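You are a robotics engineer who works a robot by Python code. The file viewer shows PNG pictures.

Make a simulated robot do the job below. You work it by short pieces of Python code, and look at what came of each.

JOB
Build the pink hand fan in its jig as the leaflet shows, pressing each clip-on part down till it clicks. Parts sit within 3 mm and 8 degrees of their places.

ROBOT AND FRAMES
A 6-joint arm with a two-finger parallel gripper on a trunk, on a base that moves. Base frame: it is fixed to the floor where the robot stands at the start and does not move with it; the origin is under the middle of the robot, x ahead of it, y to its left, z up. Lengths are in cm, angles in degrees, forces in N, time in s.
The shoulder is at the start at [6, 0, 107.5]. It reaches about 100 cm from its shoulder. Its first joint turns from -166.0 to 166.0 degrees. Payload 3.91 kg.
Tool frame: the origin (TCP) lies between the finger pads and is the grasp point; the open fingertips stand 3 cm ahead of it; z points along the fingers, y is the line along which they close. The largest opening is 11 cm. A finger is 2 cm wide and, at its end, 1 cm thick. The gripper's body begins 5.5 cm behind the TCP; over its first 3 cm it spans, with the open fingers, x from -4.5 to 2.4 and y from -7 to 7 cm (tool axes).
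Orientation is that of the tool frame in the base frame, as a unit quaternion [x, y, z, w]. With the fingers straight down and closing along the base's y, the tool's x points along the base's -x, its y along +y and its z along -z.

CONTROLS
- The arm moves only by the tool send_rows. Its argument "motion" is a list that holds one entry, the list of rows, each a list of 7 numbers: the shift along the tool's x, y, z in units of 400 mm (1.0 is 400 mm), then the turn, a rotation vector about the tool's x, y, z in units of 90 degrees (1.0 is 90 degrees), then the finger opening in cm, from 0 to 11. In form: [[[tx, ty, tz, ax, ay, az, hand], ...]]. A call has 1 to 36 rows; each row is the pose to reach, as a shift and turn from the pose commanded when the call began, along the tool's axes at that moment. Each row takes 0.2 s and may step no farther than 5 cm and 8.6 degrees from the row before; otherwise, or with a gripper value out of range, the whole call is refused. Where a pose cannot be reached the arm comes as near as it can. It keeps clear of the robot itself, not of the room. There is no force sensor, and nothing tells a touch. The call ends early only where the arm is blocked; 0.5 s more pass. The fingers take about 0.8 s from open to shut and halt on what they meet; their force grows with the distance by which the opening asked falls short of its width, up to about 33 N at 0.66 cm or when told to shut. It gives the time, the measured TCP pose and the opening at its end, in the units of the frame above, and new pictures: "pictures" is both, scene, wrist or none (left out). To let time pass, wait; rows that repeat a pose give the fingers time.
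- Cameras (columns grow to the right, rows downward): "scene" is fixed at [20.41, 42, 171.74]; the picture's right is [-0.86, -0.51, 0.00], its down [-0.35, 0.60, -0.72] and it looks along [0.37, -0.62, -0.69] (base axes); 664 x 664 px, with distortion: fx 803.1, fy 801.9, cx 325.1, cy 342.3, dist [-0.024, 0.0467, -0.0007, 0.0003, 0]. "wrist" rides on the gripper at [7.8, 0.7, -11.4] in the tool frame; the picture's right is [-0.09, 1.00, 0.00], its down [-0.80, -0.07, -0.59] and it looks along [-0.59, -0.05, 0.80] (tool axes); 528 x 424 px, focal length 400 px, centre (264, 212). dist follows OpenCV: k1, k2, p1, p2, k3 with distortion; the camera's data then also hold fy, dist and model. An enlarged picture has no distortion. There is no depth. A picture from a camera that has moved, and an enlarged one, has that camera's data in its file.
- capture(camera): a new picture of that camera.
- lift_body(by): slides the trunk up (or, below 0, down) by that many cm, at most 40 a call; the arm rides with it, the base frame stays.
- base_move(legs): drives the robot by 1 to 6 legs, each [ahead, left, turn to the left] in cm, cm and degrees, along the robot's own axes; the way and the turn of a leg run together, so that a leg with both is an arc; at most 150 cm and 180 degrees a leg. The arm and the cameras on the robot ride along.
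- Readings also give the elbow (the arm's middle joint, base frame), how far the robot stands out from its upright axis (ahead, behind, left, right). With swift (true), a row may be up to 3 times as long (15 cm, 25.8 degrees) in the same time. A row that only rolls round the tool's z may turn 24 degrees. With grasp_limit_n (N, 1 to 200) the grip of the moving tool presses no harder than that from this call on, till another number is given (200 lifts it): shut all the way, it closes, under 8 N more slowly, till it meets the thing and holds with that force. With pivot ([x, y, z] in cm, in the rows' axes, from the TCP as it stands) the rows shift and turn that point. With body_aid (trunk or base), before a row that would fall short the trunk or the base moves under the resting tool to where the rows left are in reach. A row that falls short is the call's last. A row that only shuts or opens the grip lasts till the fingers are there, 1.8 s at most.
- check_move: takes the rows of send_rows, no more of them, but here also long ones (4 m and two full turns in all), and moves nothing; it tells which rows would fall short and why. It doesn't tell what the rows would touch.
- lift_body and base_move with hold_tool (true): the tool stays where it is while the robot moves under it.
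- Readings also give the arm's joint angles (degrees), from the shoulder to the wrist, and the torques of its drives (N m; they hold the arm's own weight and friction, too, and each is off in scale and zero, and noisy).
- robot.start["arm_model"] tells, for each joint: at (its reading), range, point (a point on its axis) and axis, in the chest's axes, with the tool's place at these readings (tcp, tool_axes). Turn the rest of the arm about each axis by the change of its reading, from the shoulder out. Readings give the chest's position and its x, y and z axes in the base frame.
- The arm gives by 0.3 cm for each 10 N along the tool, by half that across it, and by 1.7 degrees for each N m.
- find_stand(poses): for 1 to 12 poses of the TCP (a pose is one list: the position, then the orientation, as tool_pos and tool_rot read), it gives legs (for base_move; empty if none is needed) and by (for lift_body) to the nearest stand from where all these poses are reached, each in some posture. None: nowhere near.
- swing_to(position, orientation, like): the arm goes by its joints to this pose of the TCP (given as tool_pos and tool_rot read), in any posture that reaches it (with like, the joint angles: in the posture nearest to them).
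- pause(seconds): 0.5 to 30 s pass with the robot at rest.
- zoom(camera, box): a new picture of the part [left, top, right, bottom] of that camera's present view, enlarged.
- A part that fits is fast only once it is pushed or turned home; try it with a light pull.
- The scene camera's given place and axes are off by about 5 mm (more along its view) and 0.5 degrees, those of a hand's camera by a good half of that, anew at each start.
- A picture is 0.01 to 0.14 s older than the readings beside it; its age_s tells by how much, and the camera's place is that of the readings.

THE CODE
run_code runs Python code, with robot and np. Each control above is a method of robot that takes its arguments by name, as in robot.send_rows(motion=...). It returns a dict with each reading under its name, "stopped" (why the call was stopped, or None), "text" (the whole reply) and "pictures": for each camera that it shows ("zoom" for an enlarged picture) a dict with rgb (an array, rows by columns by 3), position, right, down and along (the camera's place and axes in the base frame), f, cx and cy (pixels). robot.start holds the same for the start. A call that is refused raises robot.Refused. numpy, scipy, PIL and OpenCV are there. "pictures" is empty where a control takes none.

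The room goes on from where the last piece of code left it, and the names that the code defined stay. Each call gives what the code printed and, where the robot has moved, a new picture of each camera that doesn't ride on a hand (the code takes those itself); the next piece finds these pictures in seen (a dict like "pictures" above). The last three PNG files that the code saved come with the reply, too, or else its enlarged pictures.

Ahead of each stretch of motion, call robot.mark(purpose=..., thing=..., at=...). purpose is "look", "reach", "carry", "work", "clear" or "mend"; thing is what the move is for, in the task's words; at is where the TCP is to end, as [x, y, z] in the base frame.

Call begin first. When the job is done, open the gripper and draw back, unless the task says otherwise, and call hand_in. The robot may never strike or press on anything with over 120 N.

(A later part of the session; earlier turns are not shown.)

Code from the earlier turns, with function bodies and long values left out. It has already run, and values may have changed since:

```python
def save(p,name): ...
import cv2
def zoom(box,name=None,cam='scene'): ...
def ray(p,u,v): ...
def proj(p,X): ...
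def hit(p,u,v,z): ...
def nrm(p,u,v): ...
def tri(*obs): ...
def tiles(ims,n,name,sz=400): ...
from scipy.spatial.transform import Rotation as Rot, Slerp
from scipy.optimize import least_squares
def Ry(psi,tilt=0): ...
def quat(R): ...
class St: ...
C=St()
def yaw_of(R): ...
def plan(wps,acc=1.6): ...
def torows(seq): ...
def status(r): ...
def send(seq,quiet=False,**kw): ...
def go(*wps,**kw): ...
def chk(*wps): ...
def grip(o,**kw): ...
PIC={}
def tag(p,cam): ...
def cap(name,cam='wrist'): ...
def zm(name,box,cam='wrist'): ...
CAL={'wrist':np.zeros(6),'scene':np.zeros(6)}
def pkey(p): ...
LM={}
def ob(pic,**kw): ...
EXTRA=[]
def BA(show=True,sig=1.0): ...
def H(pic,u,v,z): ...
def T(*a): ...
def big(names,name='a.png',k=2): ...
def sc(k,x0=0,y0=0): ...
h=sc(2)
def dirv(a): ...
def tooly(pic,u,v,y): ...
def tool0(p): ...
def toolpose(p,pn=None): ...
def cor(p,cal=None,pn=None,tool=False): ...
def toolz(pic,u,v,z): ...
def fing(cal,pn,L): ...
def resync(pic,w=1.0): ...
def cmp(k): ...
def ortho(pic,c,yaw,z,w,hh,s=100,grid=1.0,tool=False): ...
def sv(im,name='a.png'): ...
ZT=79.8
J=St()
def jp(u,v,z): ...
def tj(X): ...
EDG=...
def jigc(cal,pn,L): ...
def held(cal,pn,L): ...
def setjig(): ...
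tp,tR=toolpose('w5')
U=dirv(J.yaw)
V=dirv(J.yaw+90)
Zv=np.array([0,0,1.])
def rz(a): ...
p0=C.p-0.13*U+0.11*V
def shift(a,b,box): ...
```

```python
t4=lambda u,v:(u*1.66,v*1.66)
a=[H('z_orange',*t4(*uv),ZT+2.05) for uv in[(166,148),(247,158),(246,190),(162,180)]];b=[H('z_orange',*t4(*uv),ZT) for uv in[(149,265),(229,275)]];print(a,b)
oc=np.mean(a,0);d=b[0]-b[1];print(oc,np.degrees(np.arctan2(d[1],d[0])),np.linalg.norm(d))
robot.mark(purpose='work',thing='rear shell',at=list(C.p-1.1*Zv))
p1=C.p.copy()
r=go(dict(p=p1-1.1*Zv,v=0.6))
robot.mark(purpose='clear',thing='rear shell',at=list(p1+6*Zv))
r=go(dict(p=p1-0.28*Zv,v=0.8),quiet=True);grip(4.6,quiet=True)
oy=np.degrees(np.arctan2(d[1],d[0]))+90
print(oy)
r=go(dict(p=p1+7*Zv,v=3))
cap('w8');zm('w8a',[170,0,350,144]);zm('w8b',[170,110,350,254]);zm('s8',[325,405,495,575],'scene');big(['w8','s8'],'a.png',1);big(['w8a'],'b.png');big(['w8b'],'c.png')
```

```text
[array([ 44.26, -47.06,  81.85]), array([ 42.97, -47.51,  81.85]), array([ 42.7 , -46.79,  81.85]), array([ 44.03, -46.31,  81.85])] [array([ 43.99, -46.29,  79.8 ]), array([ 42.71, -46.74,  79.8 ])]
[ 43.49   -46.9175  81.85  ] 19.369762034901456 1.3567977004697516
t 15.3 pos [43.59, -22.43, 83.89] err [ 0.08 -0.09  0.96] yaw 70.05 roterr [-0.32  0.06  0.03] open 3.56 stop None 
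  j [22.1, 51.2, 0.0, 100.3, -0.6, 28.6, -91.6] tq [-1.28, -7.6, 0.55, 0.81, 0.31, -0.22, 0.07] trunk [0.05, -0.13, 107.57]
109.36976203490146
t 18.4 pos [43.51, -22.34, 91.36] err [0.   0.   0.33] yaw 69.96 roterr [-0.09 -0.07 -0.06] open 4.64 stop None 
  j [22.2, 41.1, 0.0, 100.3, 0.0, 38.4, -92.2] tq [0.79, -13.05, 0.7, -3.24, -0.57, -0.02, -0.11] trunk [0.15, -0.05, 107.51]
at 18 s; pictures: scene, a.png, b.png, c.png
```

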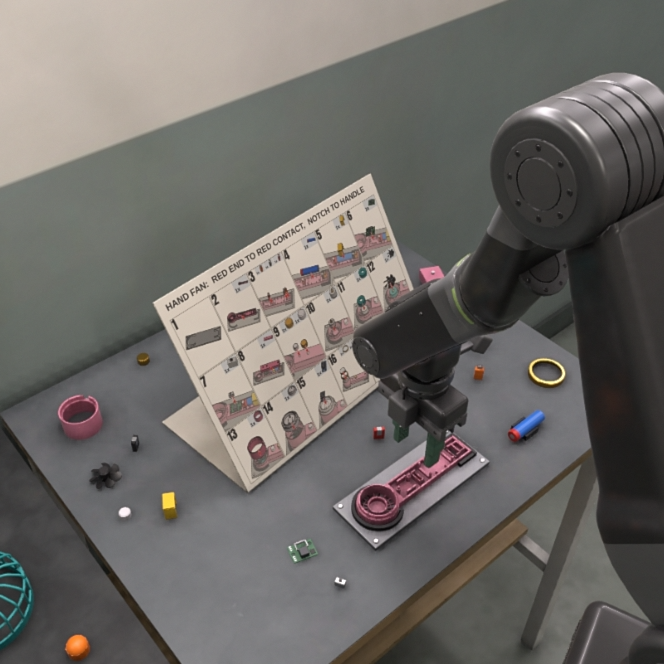

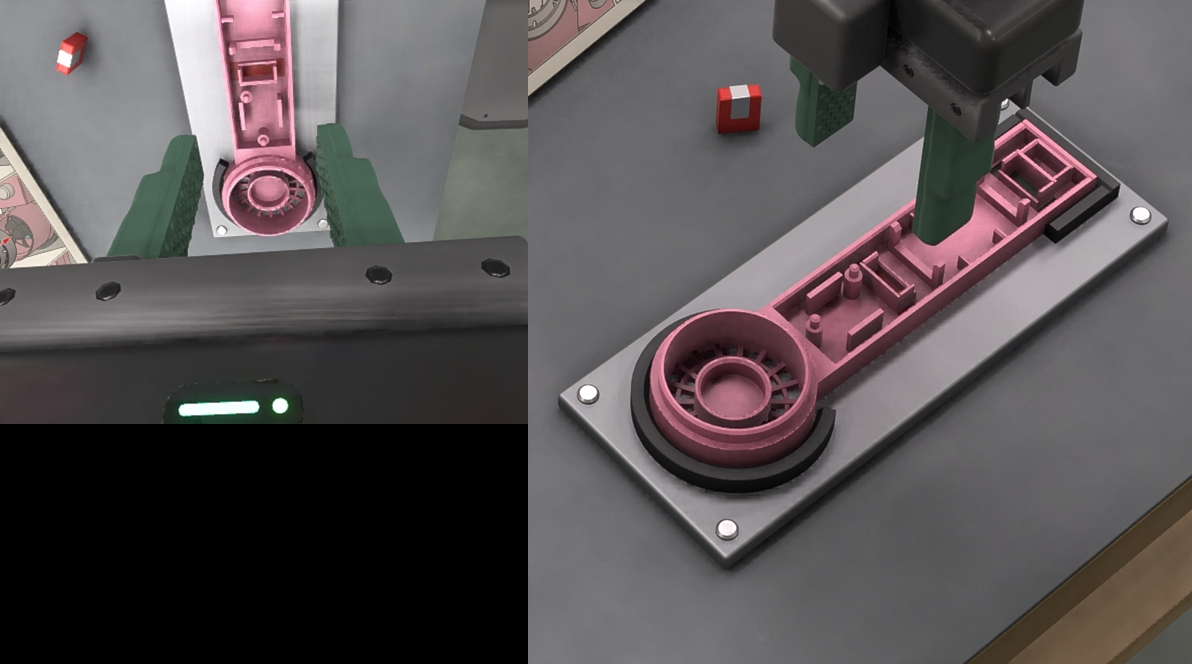

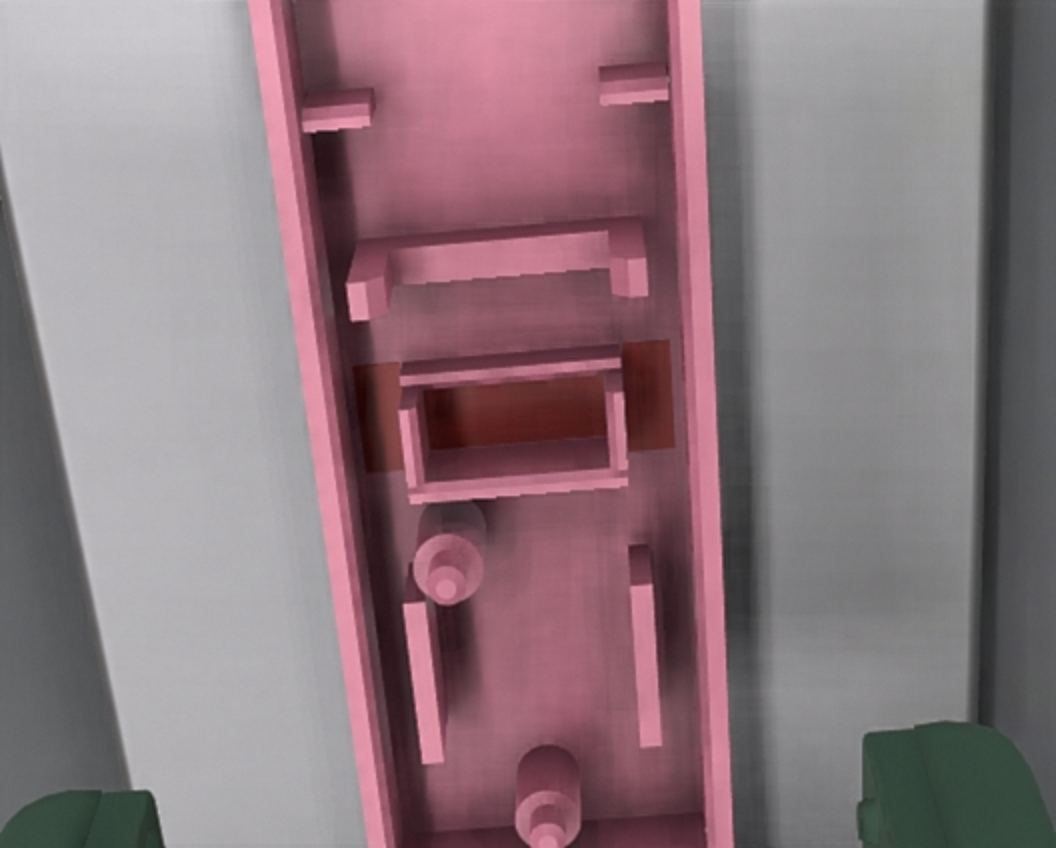

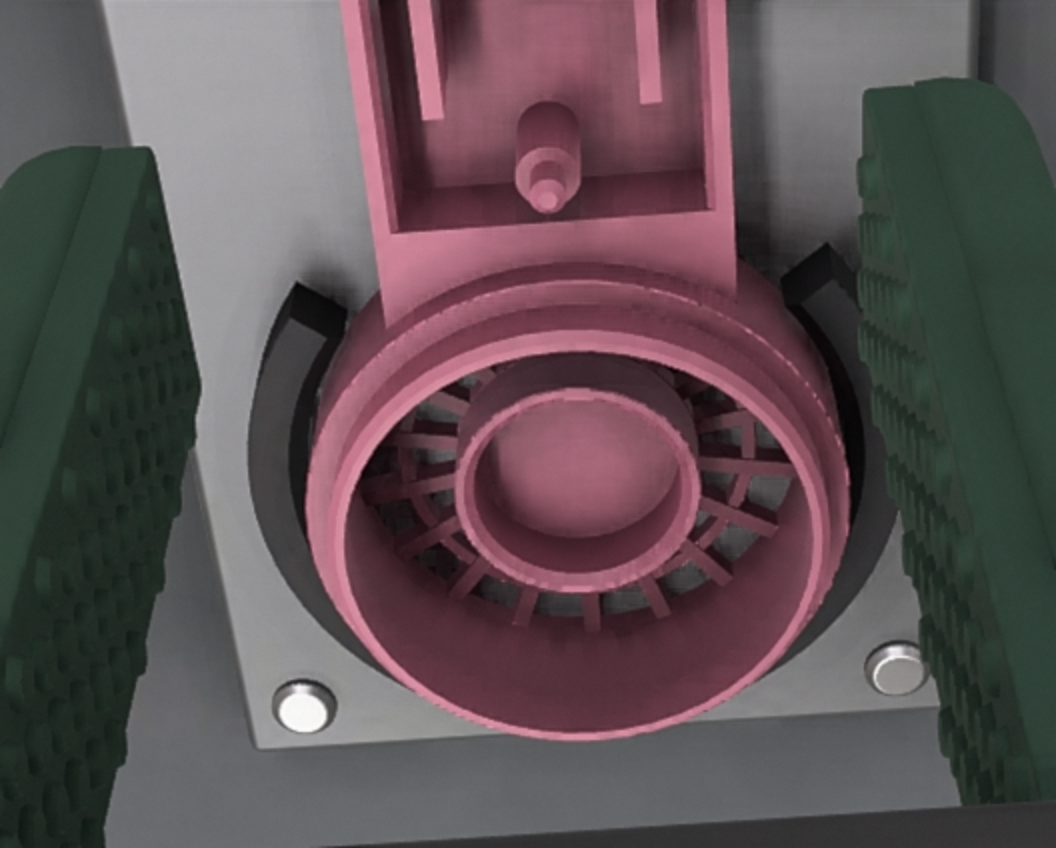

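```python
zm('w8r',[30,18,118,89]);zm('s8a',[425,425,485,485],'scene');zm('s8b',[380,452,440,512],'scene')
big(['w8r'],'a.png',1);big(['s8a','s8b'],'b.png',1)
ob('w8b',jA=h(896,675),jB=h(303,712),Jsp1=h(547,200),Jc1=h(392,233),Jc2=h(715,210),Jk1=h(386,327),Jk2=h(736,301))
ob('w8a',Jsp2=h(446,588),Ju2L=h(358,302),Ju2R=h(638,276),Jrb1=h(409,503),Jrb2=h(627,485))
```

```text
at 18 s; pictures: a.png, b.png
```

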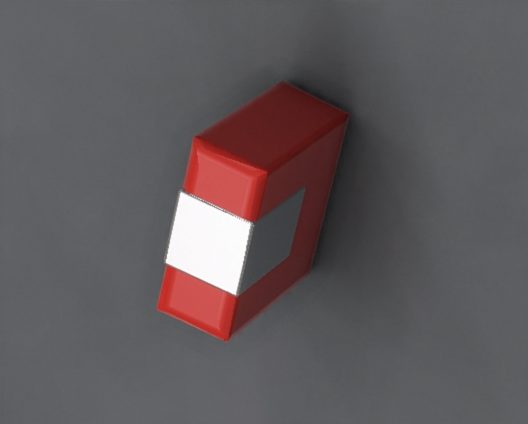

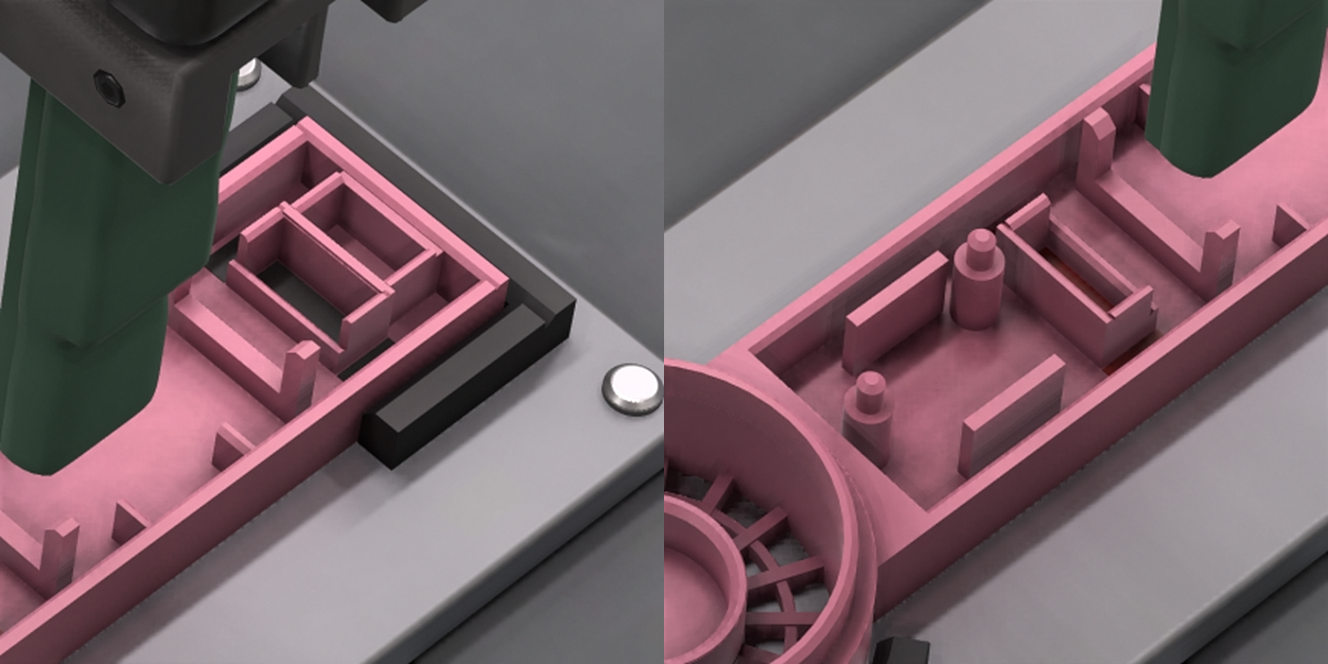

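```python
ob('w8r',r1=(180,191),r2=(254,223),r3=(238,295),r4=(165,263),r5=(305,187),r6=(291,256))
ob('s8b',Jsp1=(207,380),Jsp2=(318,237),Jc1=(86,350),Jc2=(264,515),Ju2L=(432,113),Ju2R=(564,227),Jrb1=(335,226),Jrb2=(439,323))
ob('s8a',jD=(632,384))
BA(False);cmp('w8');setjig();print({n:tj(LM[n]).tolist() for n in LM if n[0]=='J'});print(CAL)
oc=np.mean([H('z_orange',*t4(*uv),ZT+2.05) for uv in[(166,148),(247,158),(246,190),(162,180)]],0)
robot.mark(purpose='reach',thing='orange part',at=[oc[0],oc[1],84.2])
r=go(dict(p=[oc[0],oc[1],90.5],yaw=109.4,o=3.0,r=3),dict(p=[oc[0],oc[1],87.3],v=2.5))
def box(pic,X,w):
    u,v=proj(cor(pic),X)[0];asp=424/528 if PIC[pic]['cam']=='wrist' else 1;W_,H_=PIC[pic]['rgb'].shape[1::-1]
    l=int(np.clip(u-w/2,0,W_-w));t=int(np.clip(v-w*asp/2,0,H_-w*asp));return [l,t,l+w,t+int(round(w*asp))]
cap('w9');zm('w9a',box('w9',oc-Zv,110));big(['w9'],'a.png',1);big(['w9a'],'b.png');big(['z_orange'],'c.png',1)
```

```text
w8 vs cmd [-0.03  0.04  0.31] [-0.15 -0.05  0.  ] read [-0.03  0.04 -0.02] cam [-0.04  0.   -0.05]
jig [ 43.45 -22.51  80.73] -110.22 20.676394077152853
{'Jc1': [-3.44, 1.59, 81.8], 'Jc2': [-3.45, -1.63, 81.78], 'Jrb1': [0.29, 0.97, 81.81], 'Jrb2': [0.27, -0.97, 81.77], 'Jsp1': [-2.91, -0.0, 82.37], 'Jsp2': [-0.32, 0.69, 82.37], 'Ju2L': [2.18, 1.16, 82.35], 'Ju2R': [2.19, -1.18, 82.32]}
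{'wrist': array([-0.16843285,  0.1903365 , -0.00528699, -0.17395113,  0.07564387,
       -0.0497646 ]), 'scene': array([ 0.35950229, -0.00305069, -0.76204735,  0.51936293,  0.25110983,
        0.71114365])}
t 21.1 pos [43.65, -47.1, 87.62] err [ 0.15 -0.15  0.32] yaw 109.28 roterr [-0.2  -0.28 -0.12] open 3.03 stop None 
  j [45.2, 58.5, 0.0, 69.1, -0.1, 51.9, -154.5] tq [0.25, -18.55, 0.22, -4.52, -0.64, 0.03, 0.05] trunk [0.1, -0.26, 107.38]
at 21 s; pictures: scene, a.png, b.png, c.png
```

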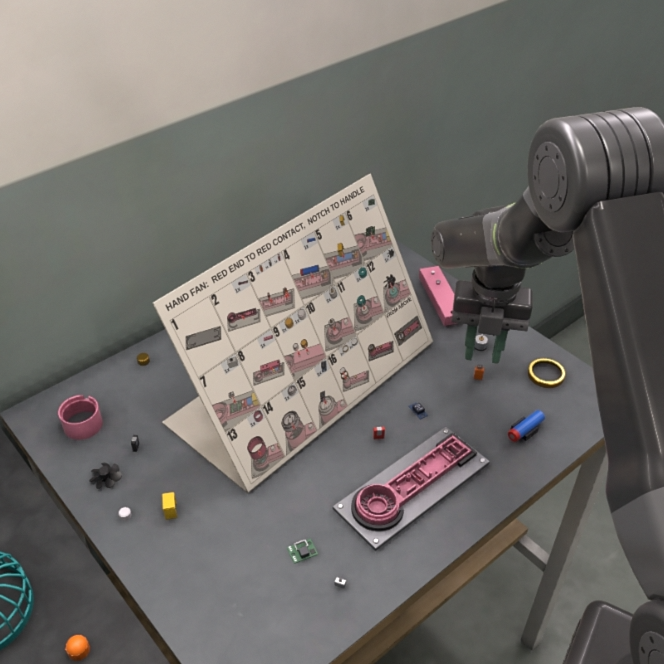

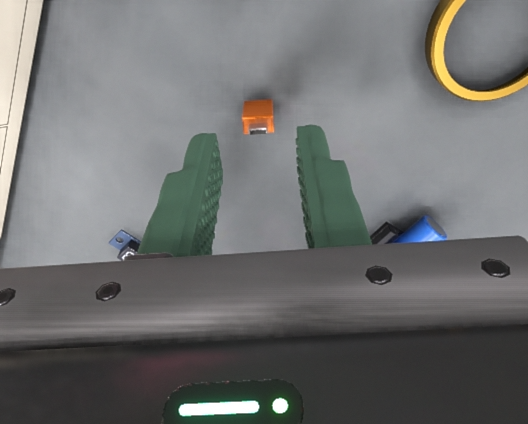

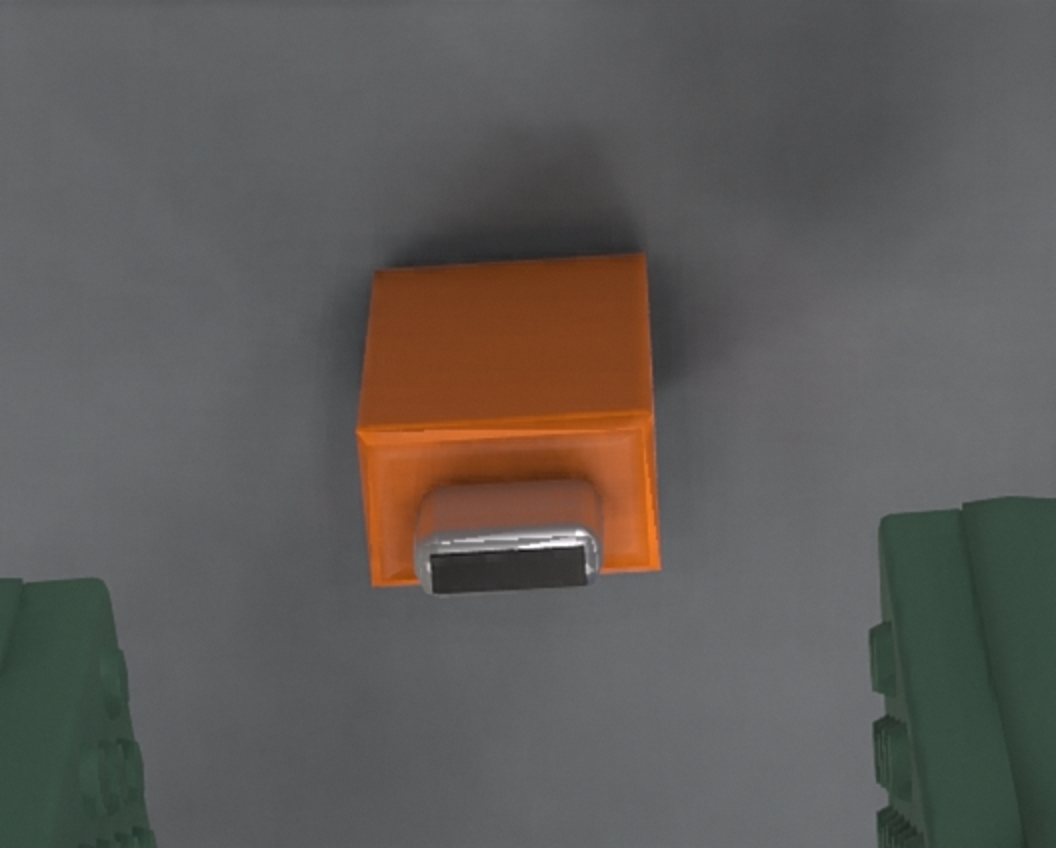

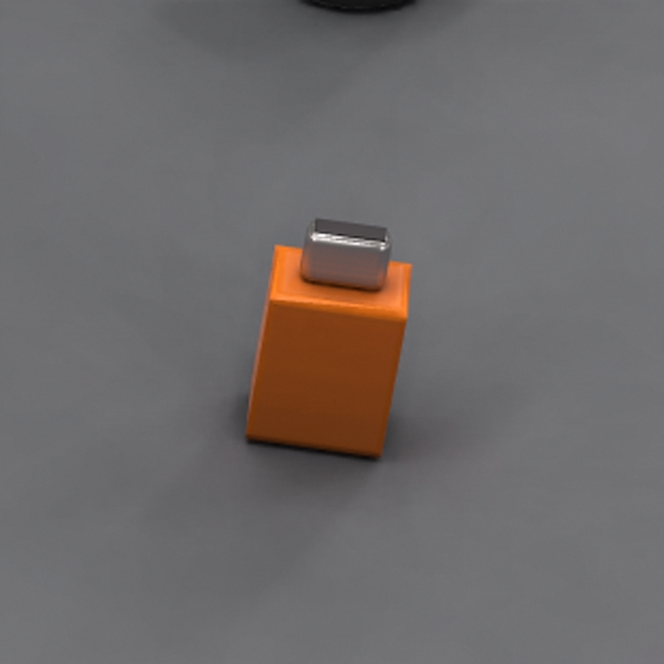

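```python
ob('w9a',o1=(357/2,432/2),o2=h(655,414),o3=h(661,570),o4=h(372,586),o5=h(429,554),o6=h(585,545),o7=h(587,586),o8=h(432,594))
ob('z_orange',o1=(275,246),o2=(411,265),o3=(407,317),o4=(269,300),o5=(315,219),o6=(387,227),o7=(385,242),o8=(313,233))
zm('w9d',[85,205,173,276]);big(['w9d','z_disp'],'a.png',1)
BA(False);cmp('w9')
def tt(pic,X): tp,tR=toolpose(pic);return np.round((np.array(X)-tp)@tR,3)
for n in['o%d'%i for i in range(1,9)]: print(n,np.round(LM[n],2),tt('w9',LM[n]))
print([tt('w9',H('w9a',*h(*uv),ZT)) for uv in[(374,269),(646,252)]])
```

```text
w9 vs cmd [ 0.03 -0.14  0.28] [-0.31 -0.26 -0.1 ] read [-0.12  0.01 -0.04] cam [ 0.04 -0.02  0.03]
o1 [ 44.34 -47.14  81.8 ] [ 0.273 -0.73   5.781]
o2 [ 43.   -47.58  81.8 ] [0.246 0.68  5.78 ]
o3 [ 42.76 -46.83  81.82] [-0.542  0.654  5.751]
o4 [ 44.1  -46.38  81.79] [-0.52  -0.753  5.781]
o5 [ 43.92 -46.96  82.55] [-0.025 -0.4    5.027]
o6 [ 43.24 -47.19  82.57] [-0.031  0.325  5.004]
o7 [ 43.18 -46.99  82.56] [-0.242  0.316  5.014]
o8 [ 43.87 -46.77  82.55] [-0.228 -0.408  5.03 ]
[array([ 0.298, -0.735,  7.781]), array([0.27 , 0.675, 7.777])]
at 21 s; pictures: a.png
```

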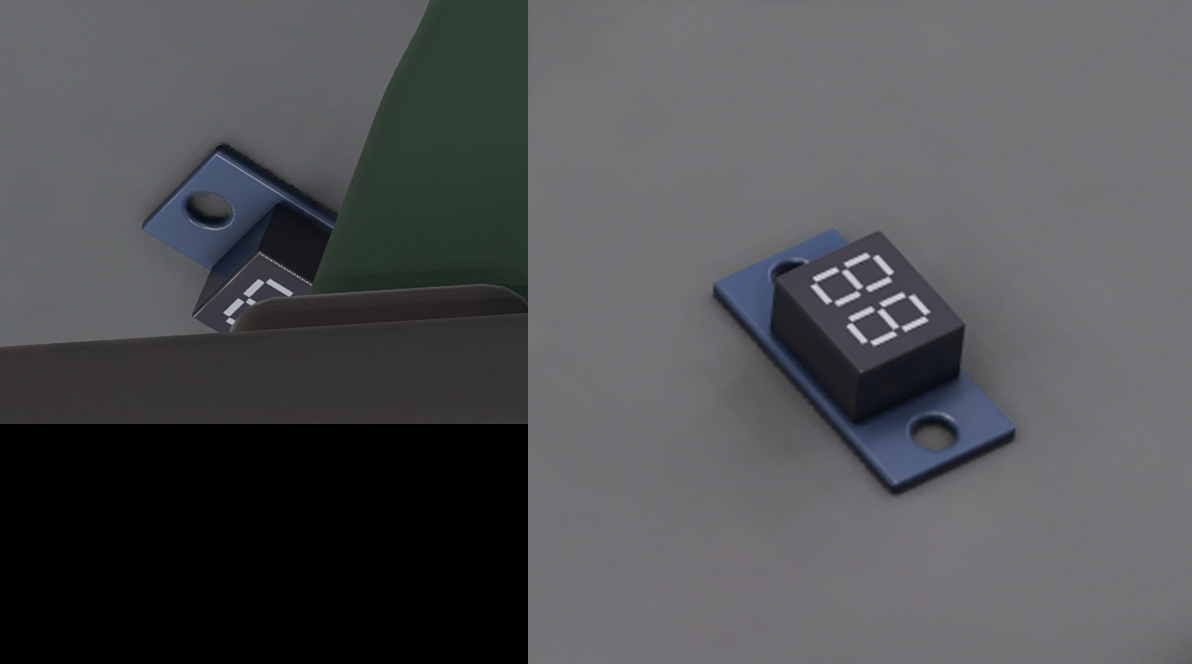

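```python
C.R=Rot.from_rotvec(np.radians([-0.22,0,0])).as_matrix()@C.R
def sync(pic): tp,tR=toolpose(pic);C.p=tp.copy();return yaw_of(C.R)-yaw_of(tR)
dy=sync('w9');oc=np.mean([LM['o%d'%i] for i in(1,2,3,4)],0)
robot.mark(purpose='reach',thing='orange part',at=[oc[0],oc[1],84.1])
r=go(dict(p=[oc[0],oc[1],84.1],yaw=108.2+dy,o=2.4,v=1.5),quiet=True)
cap('w10');zm('w10a',box('w10',oc,110))
r=grip(0.6)
cap('w11');zm('w11a',box('w10',oc,110))
big(['w10a','w11a'],'a.png',1)
for k in('w10a','w11a'): print(np.round(proj(cor(k),[LM['o%d'%i] for i in range(1,9)]),0).tolist())
```

```text
t 23.4 pos [43.61, -46.87, 84.14] err [0.06 0.11 0.04] yaw 108.64 roterr [0.07 0.09 0.35] open 1.29 stop None 
  j [45.1, 62.1, 0.0, 68.8, -0.1, 49.2, -153.6] tq [-0.05, -18.84, 0.56, -3.56, -0.63, 0.09, -0.11] trunk [0.11, -0.26, 107.38]
[[176.0, 175.0], [352.0, 163.0], [357.0, 250.0], [186.0, 261.0], [219.0, 252.0], [312.0, 246.0], [313.0, 269.0], [221.0, 274.0]]
[[167.0, 179.0], [343.0, 166.0], [348.0, 254.0], [177.0, 264.0], [210.0, 256.0], [303.0, 250.0], [305.0, 272.0], [212.0, 278.0]]
at 23 s; pictures: scene, a.png
```

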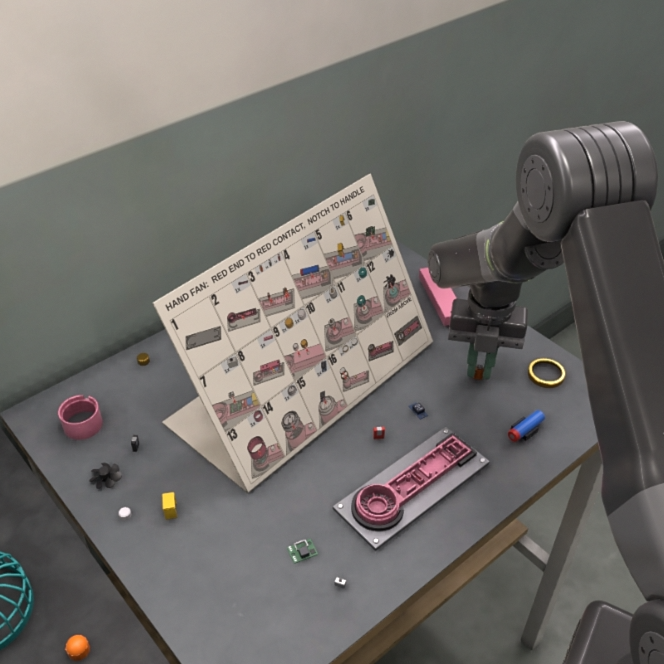

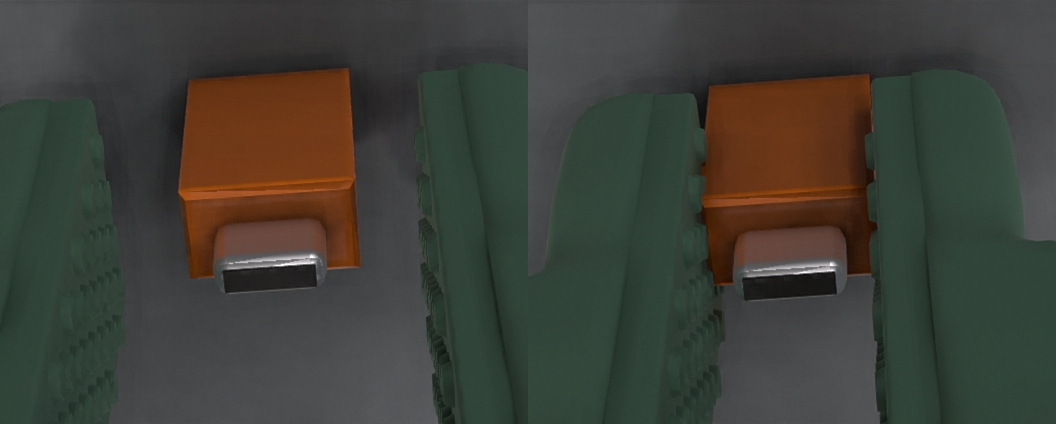

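```python
YJ=J.yaw+180
def carry(g,yaw,lift=5,via=None,vend=2,**kw):
    z=max(C.p[2]+lift,g[2]+2.5);w=[dict(p=[C.p[0],C.p[1],z],r=2.5)]+(via or [])+[dict(p=[g[0],g[1],z if via is None else max(g[2]+2.5,g[2]+lift-2)],yaw=yaw,r=2.5,**kw),dict(p=g,v=vend)]
    return go(*w)
g=jp(8.9+0.1,0,86.75)
robot.mark(purpose='carry',thing='orange part',at=list(jp(9.0,0,85.1)))
r=carry(g,YJ)
cap('w12');zm('w12a',box('w12',jp(8.7,0,82.6),132));zm('s12',box('S0',jp(8.9,0,82.6),56),'scene');big(['w12a'],'a.png');big(['s12'],'b.png',1)
```

```text
t 25.8 pos [40.46, -31.06, 86.8] err [ 0.12 -0.11  0.05] yaw 69.96 roterr [0.12 0.23 0.18] open 1.29 stop None 
  j [33.9, 48.7, 0.0, 96.0, -0.1, 35.4, -103.8] tq [0.96, -15.73, 0.43, -2.64, -0.36, 0.0, -0.12] trunk [0.04, -0.12, 107.62]
at 26 s; pictures: scene, a.png, b.png
```

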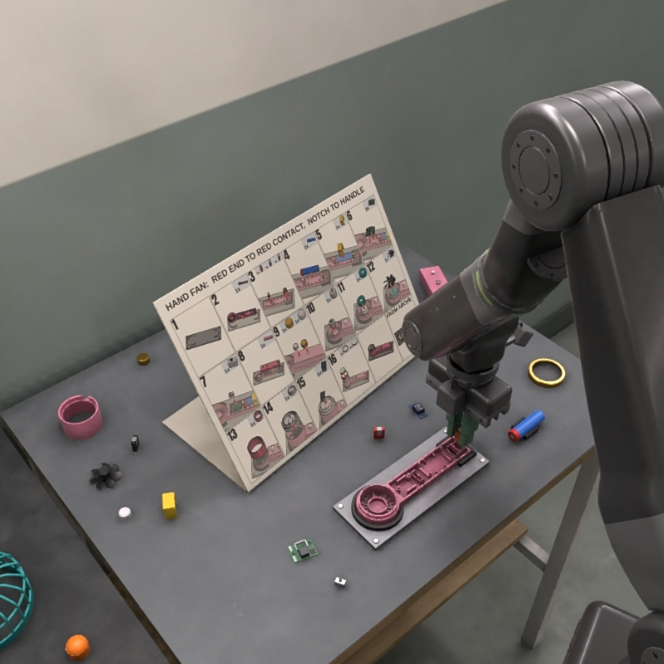

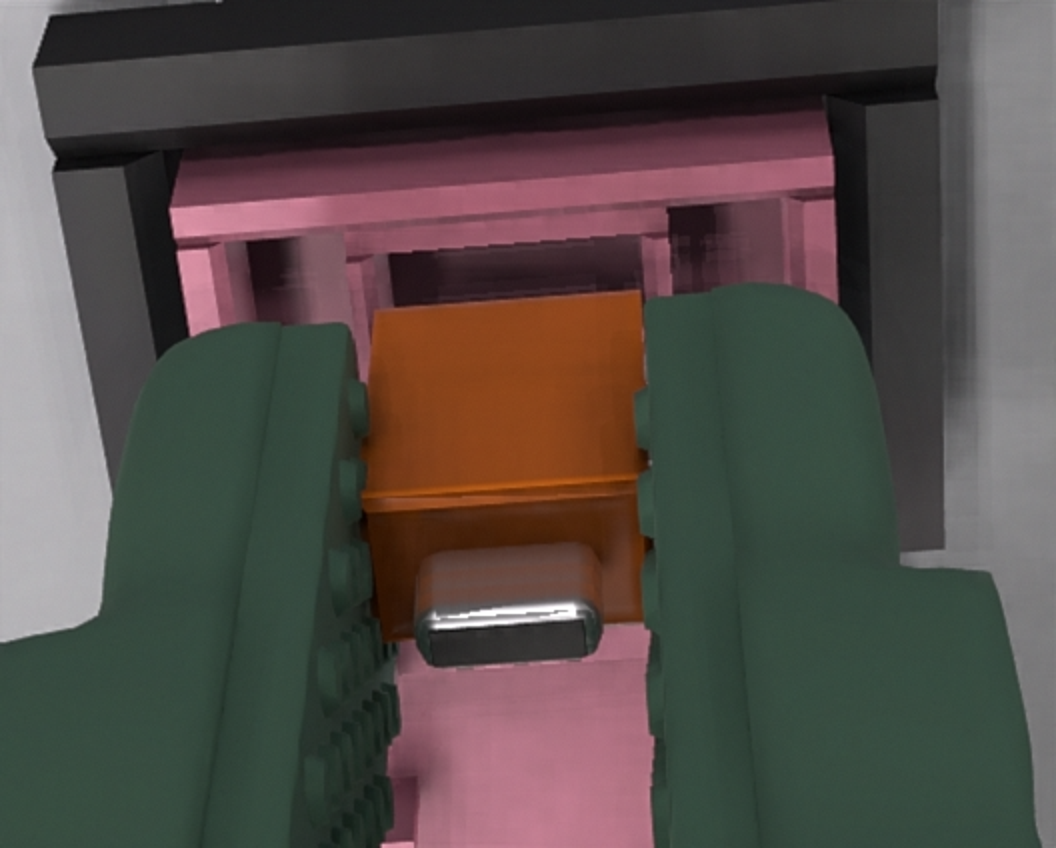

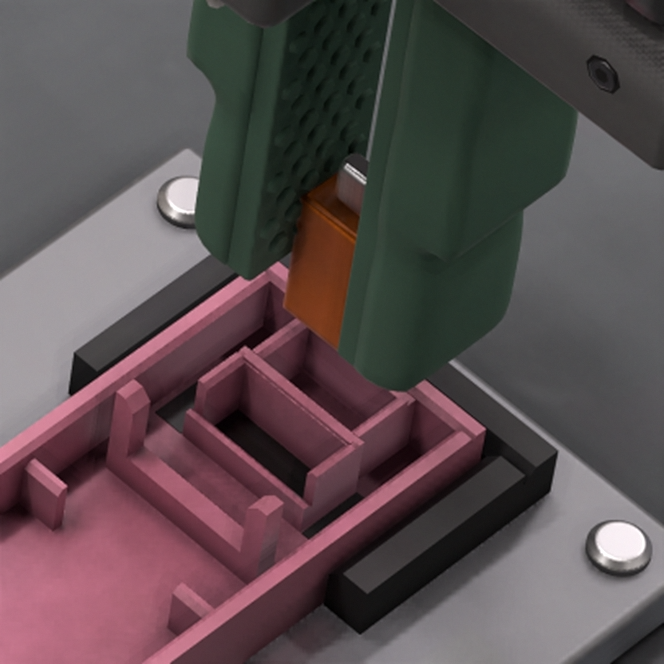

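```python
ob('w12a',JeR=h(834,155),JeL=h(170,207),JbL=h(33,68),JaR=h(944,548),JpR=h(669,235),JpL=h(345,258))
ob('s12',JeR=(487,429),JaR=(361,595),jD=(618,542),JpR=(416,398))
ob('s8a',JeR=(509,279),JeL=(303,117),JbL=(293,88),JaR=(392,433),JpR=(441,254),JpL=(334,173))
def inhand(pic,P,uv,x0,sz=0.06,st=1.0,extra=None):
    """part points P (part frame: x,y like the tool's, z down) -> pose in the tool frame"""
    c=cor(pic,tool=True);P=np.array(P,float);uv=np.array(uv,float)
    def f(x):
        R=Rot.from_rotvec(np.radians(x[3:])).as_matrix();r=[(proj(c,P@R.T+x[:3])-uv).ravel()/.7,[(x[2]-x0[2])/sz],x[3:5]/st,[x[5]/10]]
        if extra:
            tp,tR=toolpose(pic);r.append((proj(cor(extra[0]),(np.array(extra[1])@R.T+x[:3])@tR.T+tp)-np.array(extra[2])).ravel()/2.5)
        return np.concatenate(r)
    s=least_squares(f,np.r_[x0,0,0,0]);print('inhand',np.round(s.x,3),'res',np.round(s.fun,1).tolist());return s.x
def inworld(pic,x,P=(0,0,0)):
    tp,tR=toolpose(pic);R=Rot.from_rotvec(np.radians(x[3:])).as_matrix();return (np.array(P,float)@R.T+x[:3])@tR.T+tp
BA(False);cmp('w12');print({n:tj(LM[n]).tolist() for n in LM if n[0]=='J'})
x=inhand('w12a',[(.4,-.705,0),(.4,.705,0),(.1,-.365,-2.76),(.1,.365,-2.76),(-.1,.365,-2.76),(-.1,-.365,-2.76),(-.4,-.705,-2.0)],[h(*a) for a in[(375,310),(641,290),(426,631),(584,619),(586,657),(429,667),(385,641)]],[0,0,4.3])
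print('bottom centre',tj(inworld('w12',x)),'scene check',proj(cor('s12'),inworld('w12',x,[(-.4,-.705,0),(-.4,-.705,-2.0)])))
sv(ortho('s8a',jp(8.6,0,0),J.yaw,81.9,3,3,250,.2),'a.png')
sv(ortho('w1a',(LM['dL']+LM['dR'])/2,-21.8+180,81.15,3,3,250,.2),'b.png')
```

```text
w12 vs cmd [ 0.03 -0.07  0.09] [0.06 0.2  0.11] read [-0.09  0.04  0.04] cam [ 0.05 -0.07 -0.02]
{'Jc1': [-3.45, 1.61, 81.81], 'Jc2': [-3.46, -1.61, 81.78], 'Jrb1': [0.28, 1.0, 81.82], 'Jrb2': [0.26, -0.95, 81.78], 'Jsp1': [-2.92, 0.02, 82.38], 'Jsp2': [-0.33, 0.72, 82.37], 'Ju2L': [2.17, 1.19, 82.35], 'Ju2R': [2.18, -1.15, 82.33], 'JaR': [7.04, -2.34, 81.31], 'JbL': [10.38, 2.6, 81.13], 'JeL': [9.74, 1.88, 81.67], 'JeR': [9.76, -1.75, 81.74], 'JpL': [9.36, 0.97, 81.67], 'JpR': [9.39, -0.85, 81.77]}
inhand [-0.03   0.006  4.326 -0.497  1.283 -0.853] res [1.5, 1.4, 0.4, -1.3, 1.0, 0.6, -1.1, 0.0, 0.4, -1.3, 2.6, 0.5, -4.9, 0.1, 0.4, -0.5, 1.3, -0.1]
bottom centre [9.030e+00 3.000e-02 8.252e+01] scene check [[278.30702287 314.57033797]
 [291.51925307 208.62053465]]
at 26 s; pictures: a.png, b.png
```

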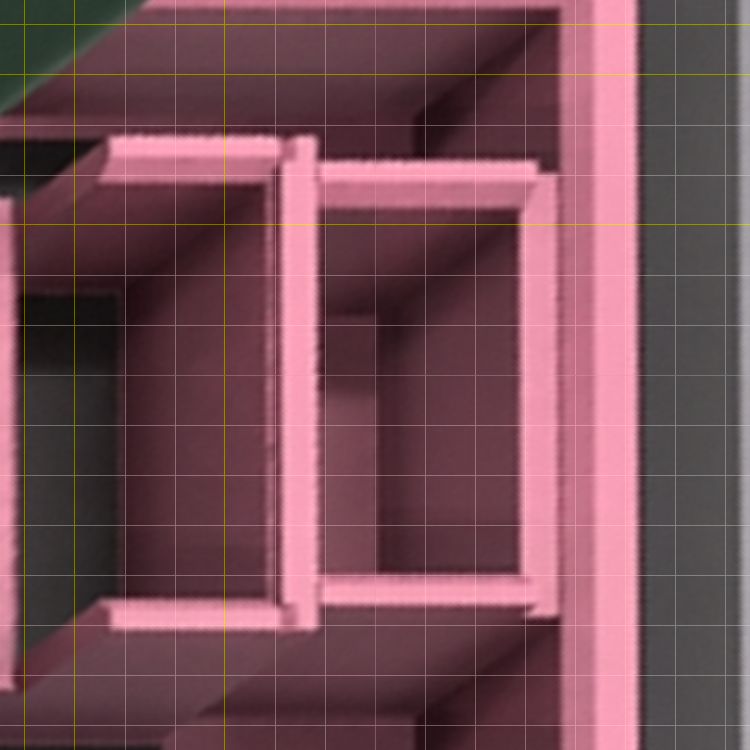

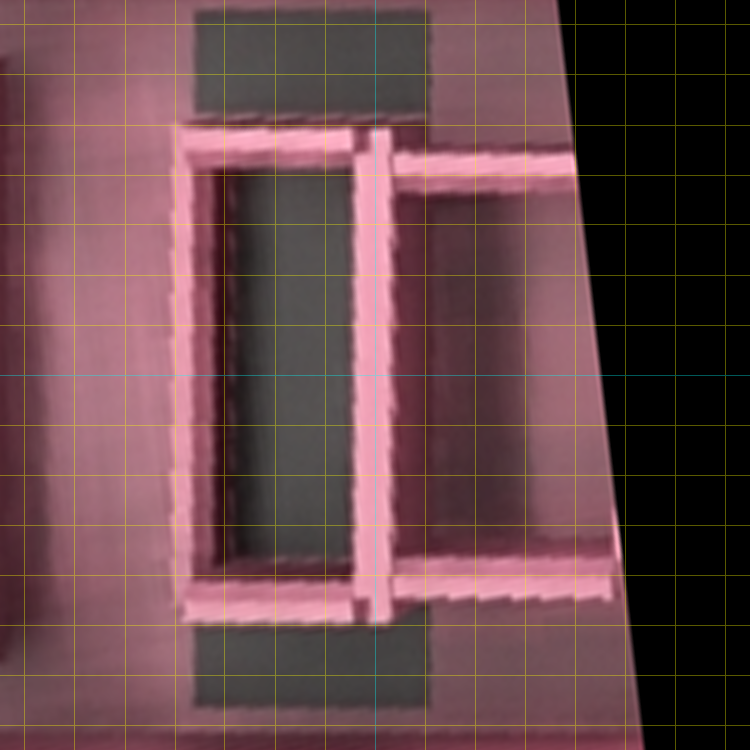

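```python
x=inhand('w12a',[(.4,-.705,0),(.4,.705,0),(.1,-.365,-2.76),(.1,.365,-2.76),(-.1,.365,-2.76),(-.1,-.365,-2.76)],[h(*a) for a in[(375,310),(641,290),(426,631),(584,619),(586,657),(429,667)]],[0,0,4.3],sz=.15,extra=('s12',[(-.4,-.705,0),(-.4,-.705,-2.0)],[(284,303),(302,199)]))
print('bottom centre',tj(inworld('w12',x)),'top',tj(inworld('w12',x,(0,0,-2))))
def draw(pic,segs,k=2,crop=None):
    im=cv2.resize(PIC[pic]['rgb'],None,fx=k,fy=k,interpolation=cv2.INTER_CUBIC);c=cor(pic)
    for P,col in segs:
        uv=(proj(c,P)+.5)*k-.5;cv2.polylines(im,[np.int32(uv*16)],False,col,1,cv2.LINE_AA,4)
    return im
def rect(u,v,z,a,b): return np.array([jp(u+i*a/2,v+j*b/2,z) for i,j in[(-1,-1),(1,-1),(1,1),(-1,1),(-1,-1)]])
segs=[(rect(8.92,.05,81.77,.88,1.8),(0,255,0)),(inworld('w12',x,[(.4*i,.705*j,0) for i,j in[(-1,-1),(1,-1),(1,1),(-1,1),(-1,-1)]]),(0,255,255))]
sv(draw('w12a',segs,1),'a.png');sv(draw('s12',segs,1),'b.png')
tp,tR=toolpose('w12');print(yaw_of(tR)-YJ)
```

```text
inhand [ 3.500e-02  1.000e-03  4.183e+00 -2.520e-01  8.590e-01  1.780e-01] res [-0.4, 0.0, 0.6, 0.0, -0.2, -0.4, -0.8, 0.4, 0.2, -0.5, 1.0, 0.1, -0.8, -0.3, 0.9, 0.0, -0.3, -0.1, -1.7, -1.0]
bottom centre [9.090e+00 4.000e-02 8.266e+01] top [9.060e+00 5.000e-02 8.466e+01]
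0.11388306427842565
at 26 s; pictures: a.png, b.png
```

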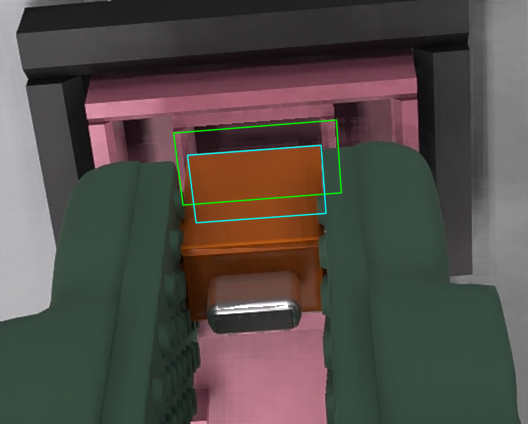

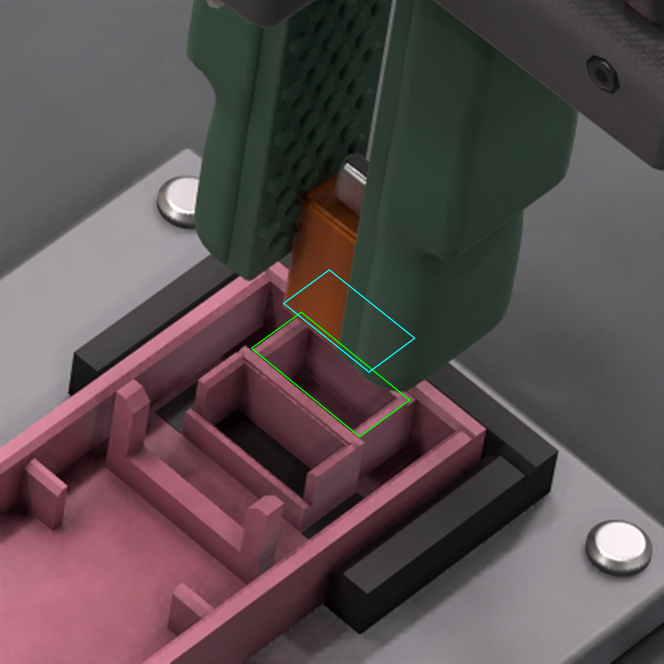

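```python
U=dirv(J.yaw);V=dirv(J.yaw+90)
def jac(pic,X): c=cor(pic);a=proj(c,X)[0];return np.array([proj(c,X+d*.1)[0]-a for d in(U,V,Zv)])*10
def moved(a,b,bx,X,duv=(0,0)):
    s=shift(a,b,bx);Jm=jac(a,X);e=s[:2]-duv[0]*Jm[0]-duv[1]*Jm[1];dz=e@Jm[2]/(Jm[2]@Jm[2]);n=np.array([Jm[2][1],-Jm[2][0]])/np.linalg.norm(Jm[2])
    return 'dz %.2f side %.2f q %.2f'%(dz,e@n/np.linalg.norm(Jm[0]),s[2])
ph=C.p.copy();p0=C.p-0.18*U+0.01*V
robot.mark(purpose='work',thing='orange part',at=list(p0-1.92*Zv))
r=go(dict(p=p0-0.5*Zv,v=.6,r=.2),dict(p=p0-1.4*Zv,v=.4))
b12=box('S0',jp(8.9,0,82.6),56);bw=box('w12',jp(8.7,0,82.6),132)
zm('s13',b12,'scene');zm('w13a',bw);big(['w13a','s13'],'a.png',1)
print(moved('s12','s13',(400,200,530,330),jp(9,-1.7,86),(-.18,.01)))
```

```text
t 27.0 pos [40.49, -30.74, 85.39] err [0.08 0.04 0.04] yaw 70.05 roterr [-0.04  0.25  0.27] open 1.29 stop None 
  j [33.5, 50.4, 0.0, 96.2, -0.4, 33.5, -103.3] tq [-1.57, -14.67, 0.01, -2.15, -0.23, 0.09, 0.0] trunk [0.04, -0.14, 107.62]
dz -0.91 side 0.00 q 0.83
at 27 s; pictures: scene, a.png
```

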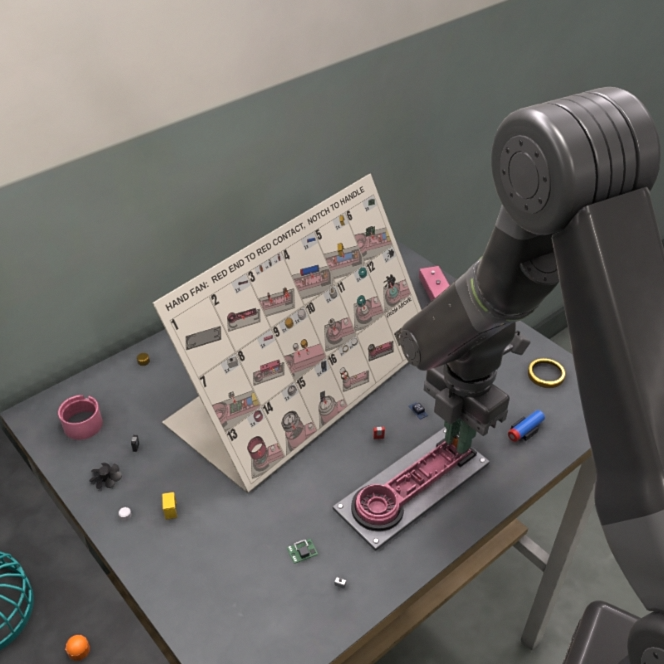

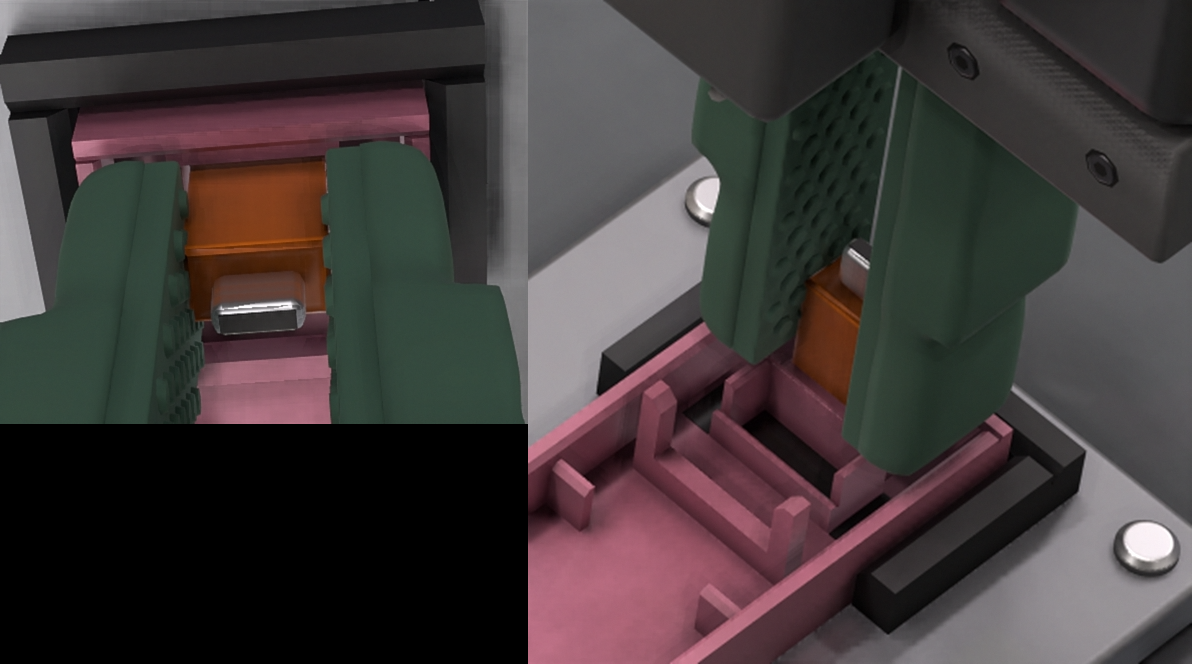

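```python
sb=(548,140,600,195)
print(moved('s12','s13',(578,48,628,100),jp(7,-5,93),(-.18,.01)))
r=go(dict(p=p0-2.55*Zv,v=.4))
zm('s14',b12,'scene');zm('w14a',bw)
print('press',moved('s13','s14',sb,jp(7,-5,92)))
r=go(dict(p=p0-1.70*Zv,v=.4))
zm('s15',b12,'scene');zm('w15a',bw)
print('pull',moved('s13','s15',sb,jp(7,-5,92)),'shell',moved('s14','s15',(230,480,300,570),jp(6,-1,82)),'part',moved('s14','s15',(290,265,330,350),jp(9,0,82.7)))
print('in hand',shift('w13a','w14a',(205,265,315,340)),shift('w13a','w15a',(205,265,315,340)))
big(['w14a','s14'],'a.png',1);big(['w15a','s15'],'b.png',1)
```

```text
dz -1.44 side 0.00 q 0.98
t 27.7 pos [40.5, -30.75, 84.97] err [0.09 0.03 0.77] yaw 70.05 roterr [-0.16  0.03  0.27] open 1.3 stop None 
  j [33.5, 51.0, 0.0, 96.0, -0.4, 32.8, -103.3] tq [-0.54, -8.69, 0.29, 0.15, 0.49, 0.05, 0.0] trunk [-0.15, -0.03, 107.55]
press dz -0.37 side -0.02 q 0.98
t 28.5 pos [40.49, -30.75, 84.97] err [ 0.08  0.03 -0.08] yaw 70.05 roterr [-0.13  0.19  0.27] open 1.29 stop None 
  j [33.6, 50.8, 0.0, 96.3, -0.4, 32.9, -103.3] tq [-0.85, -15.36, 0.71, -1.19, -0.02, 0.32, -0.03] trunk [0.04, -0.19, 107.48]
pull dz -0.39 side -0.04 q 0.97 shell dz -0.00 side -0.00 q 1.00 part dz 0.02 side 0.00 q 0.99
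in hand [-0.17  0.    0.96] [-0.07  0.09  0.95]
at 29 s; pictures: scene, a.png, b.png
```

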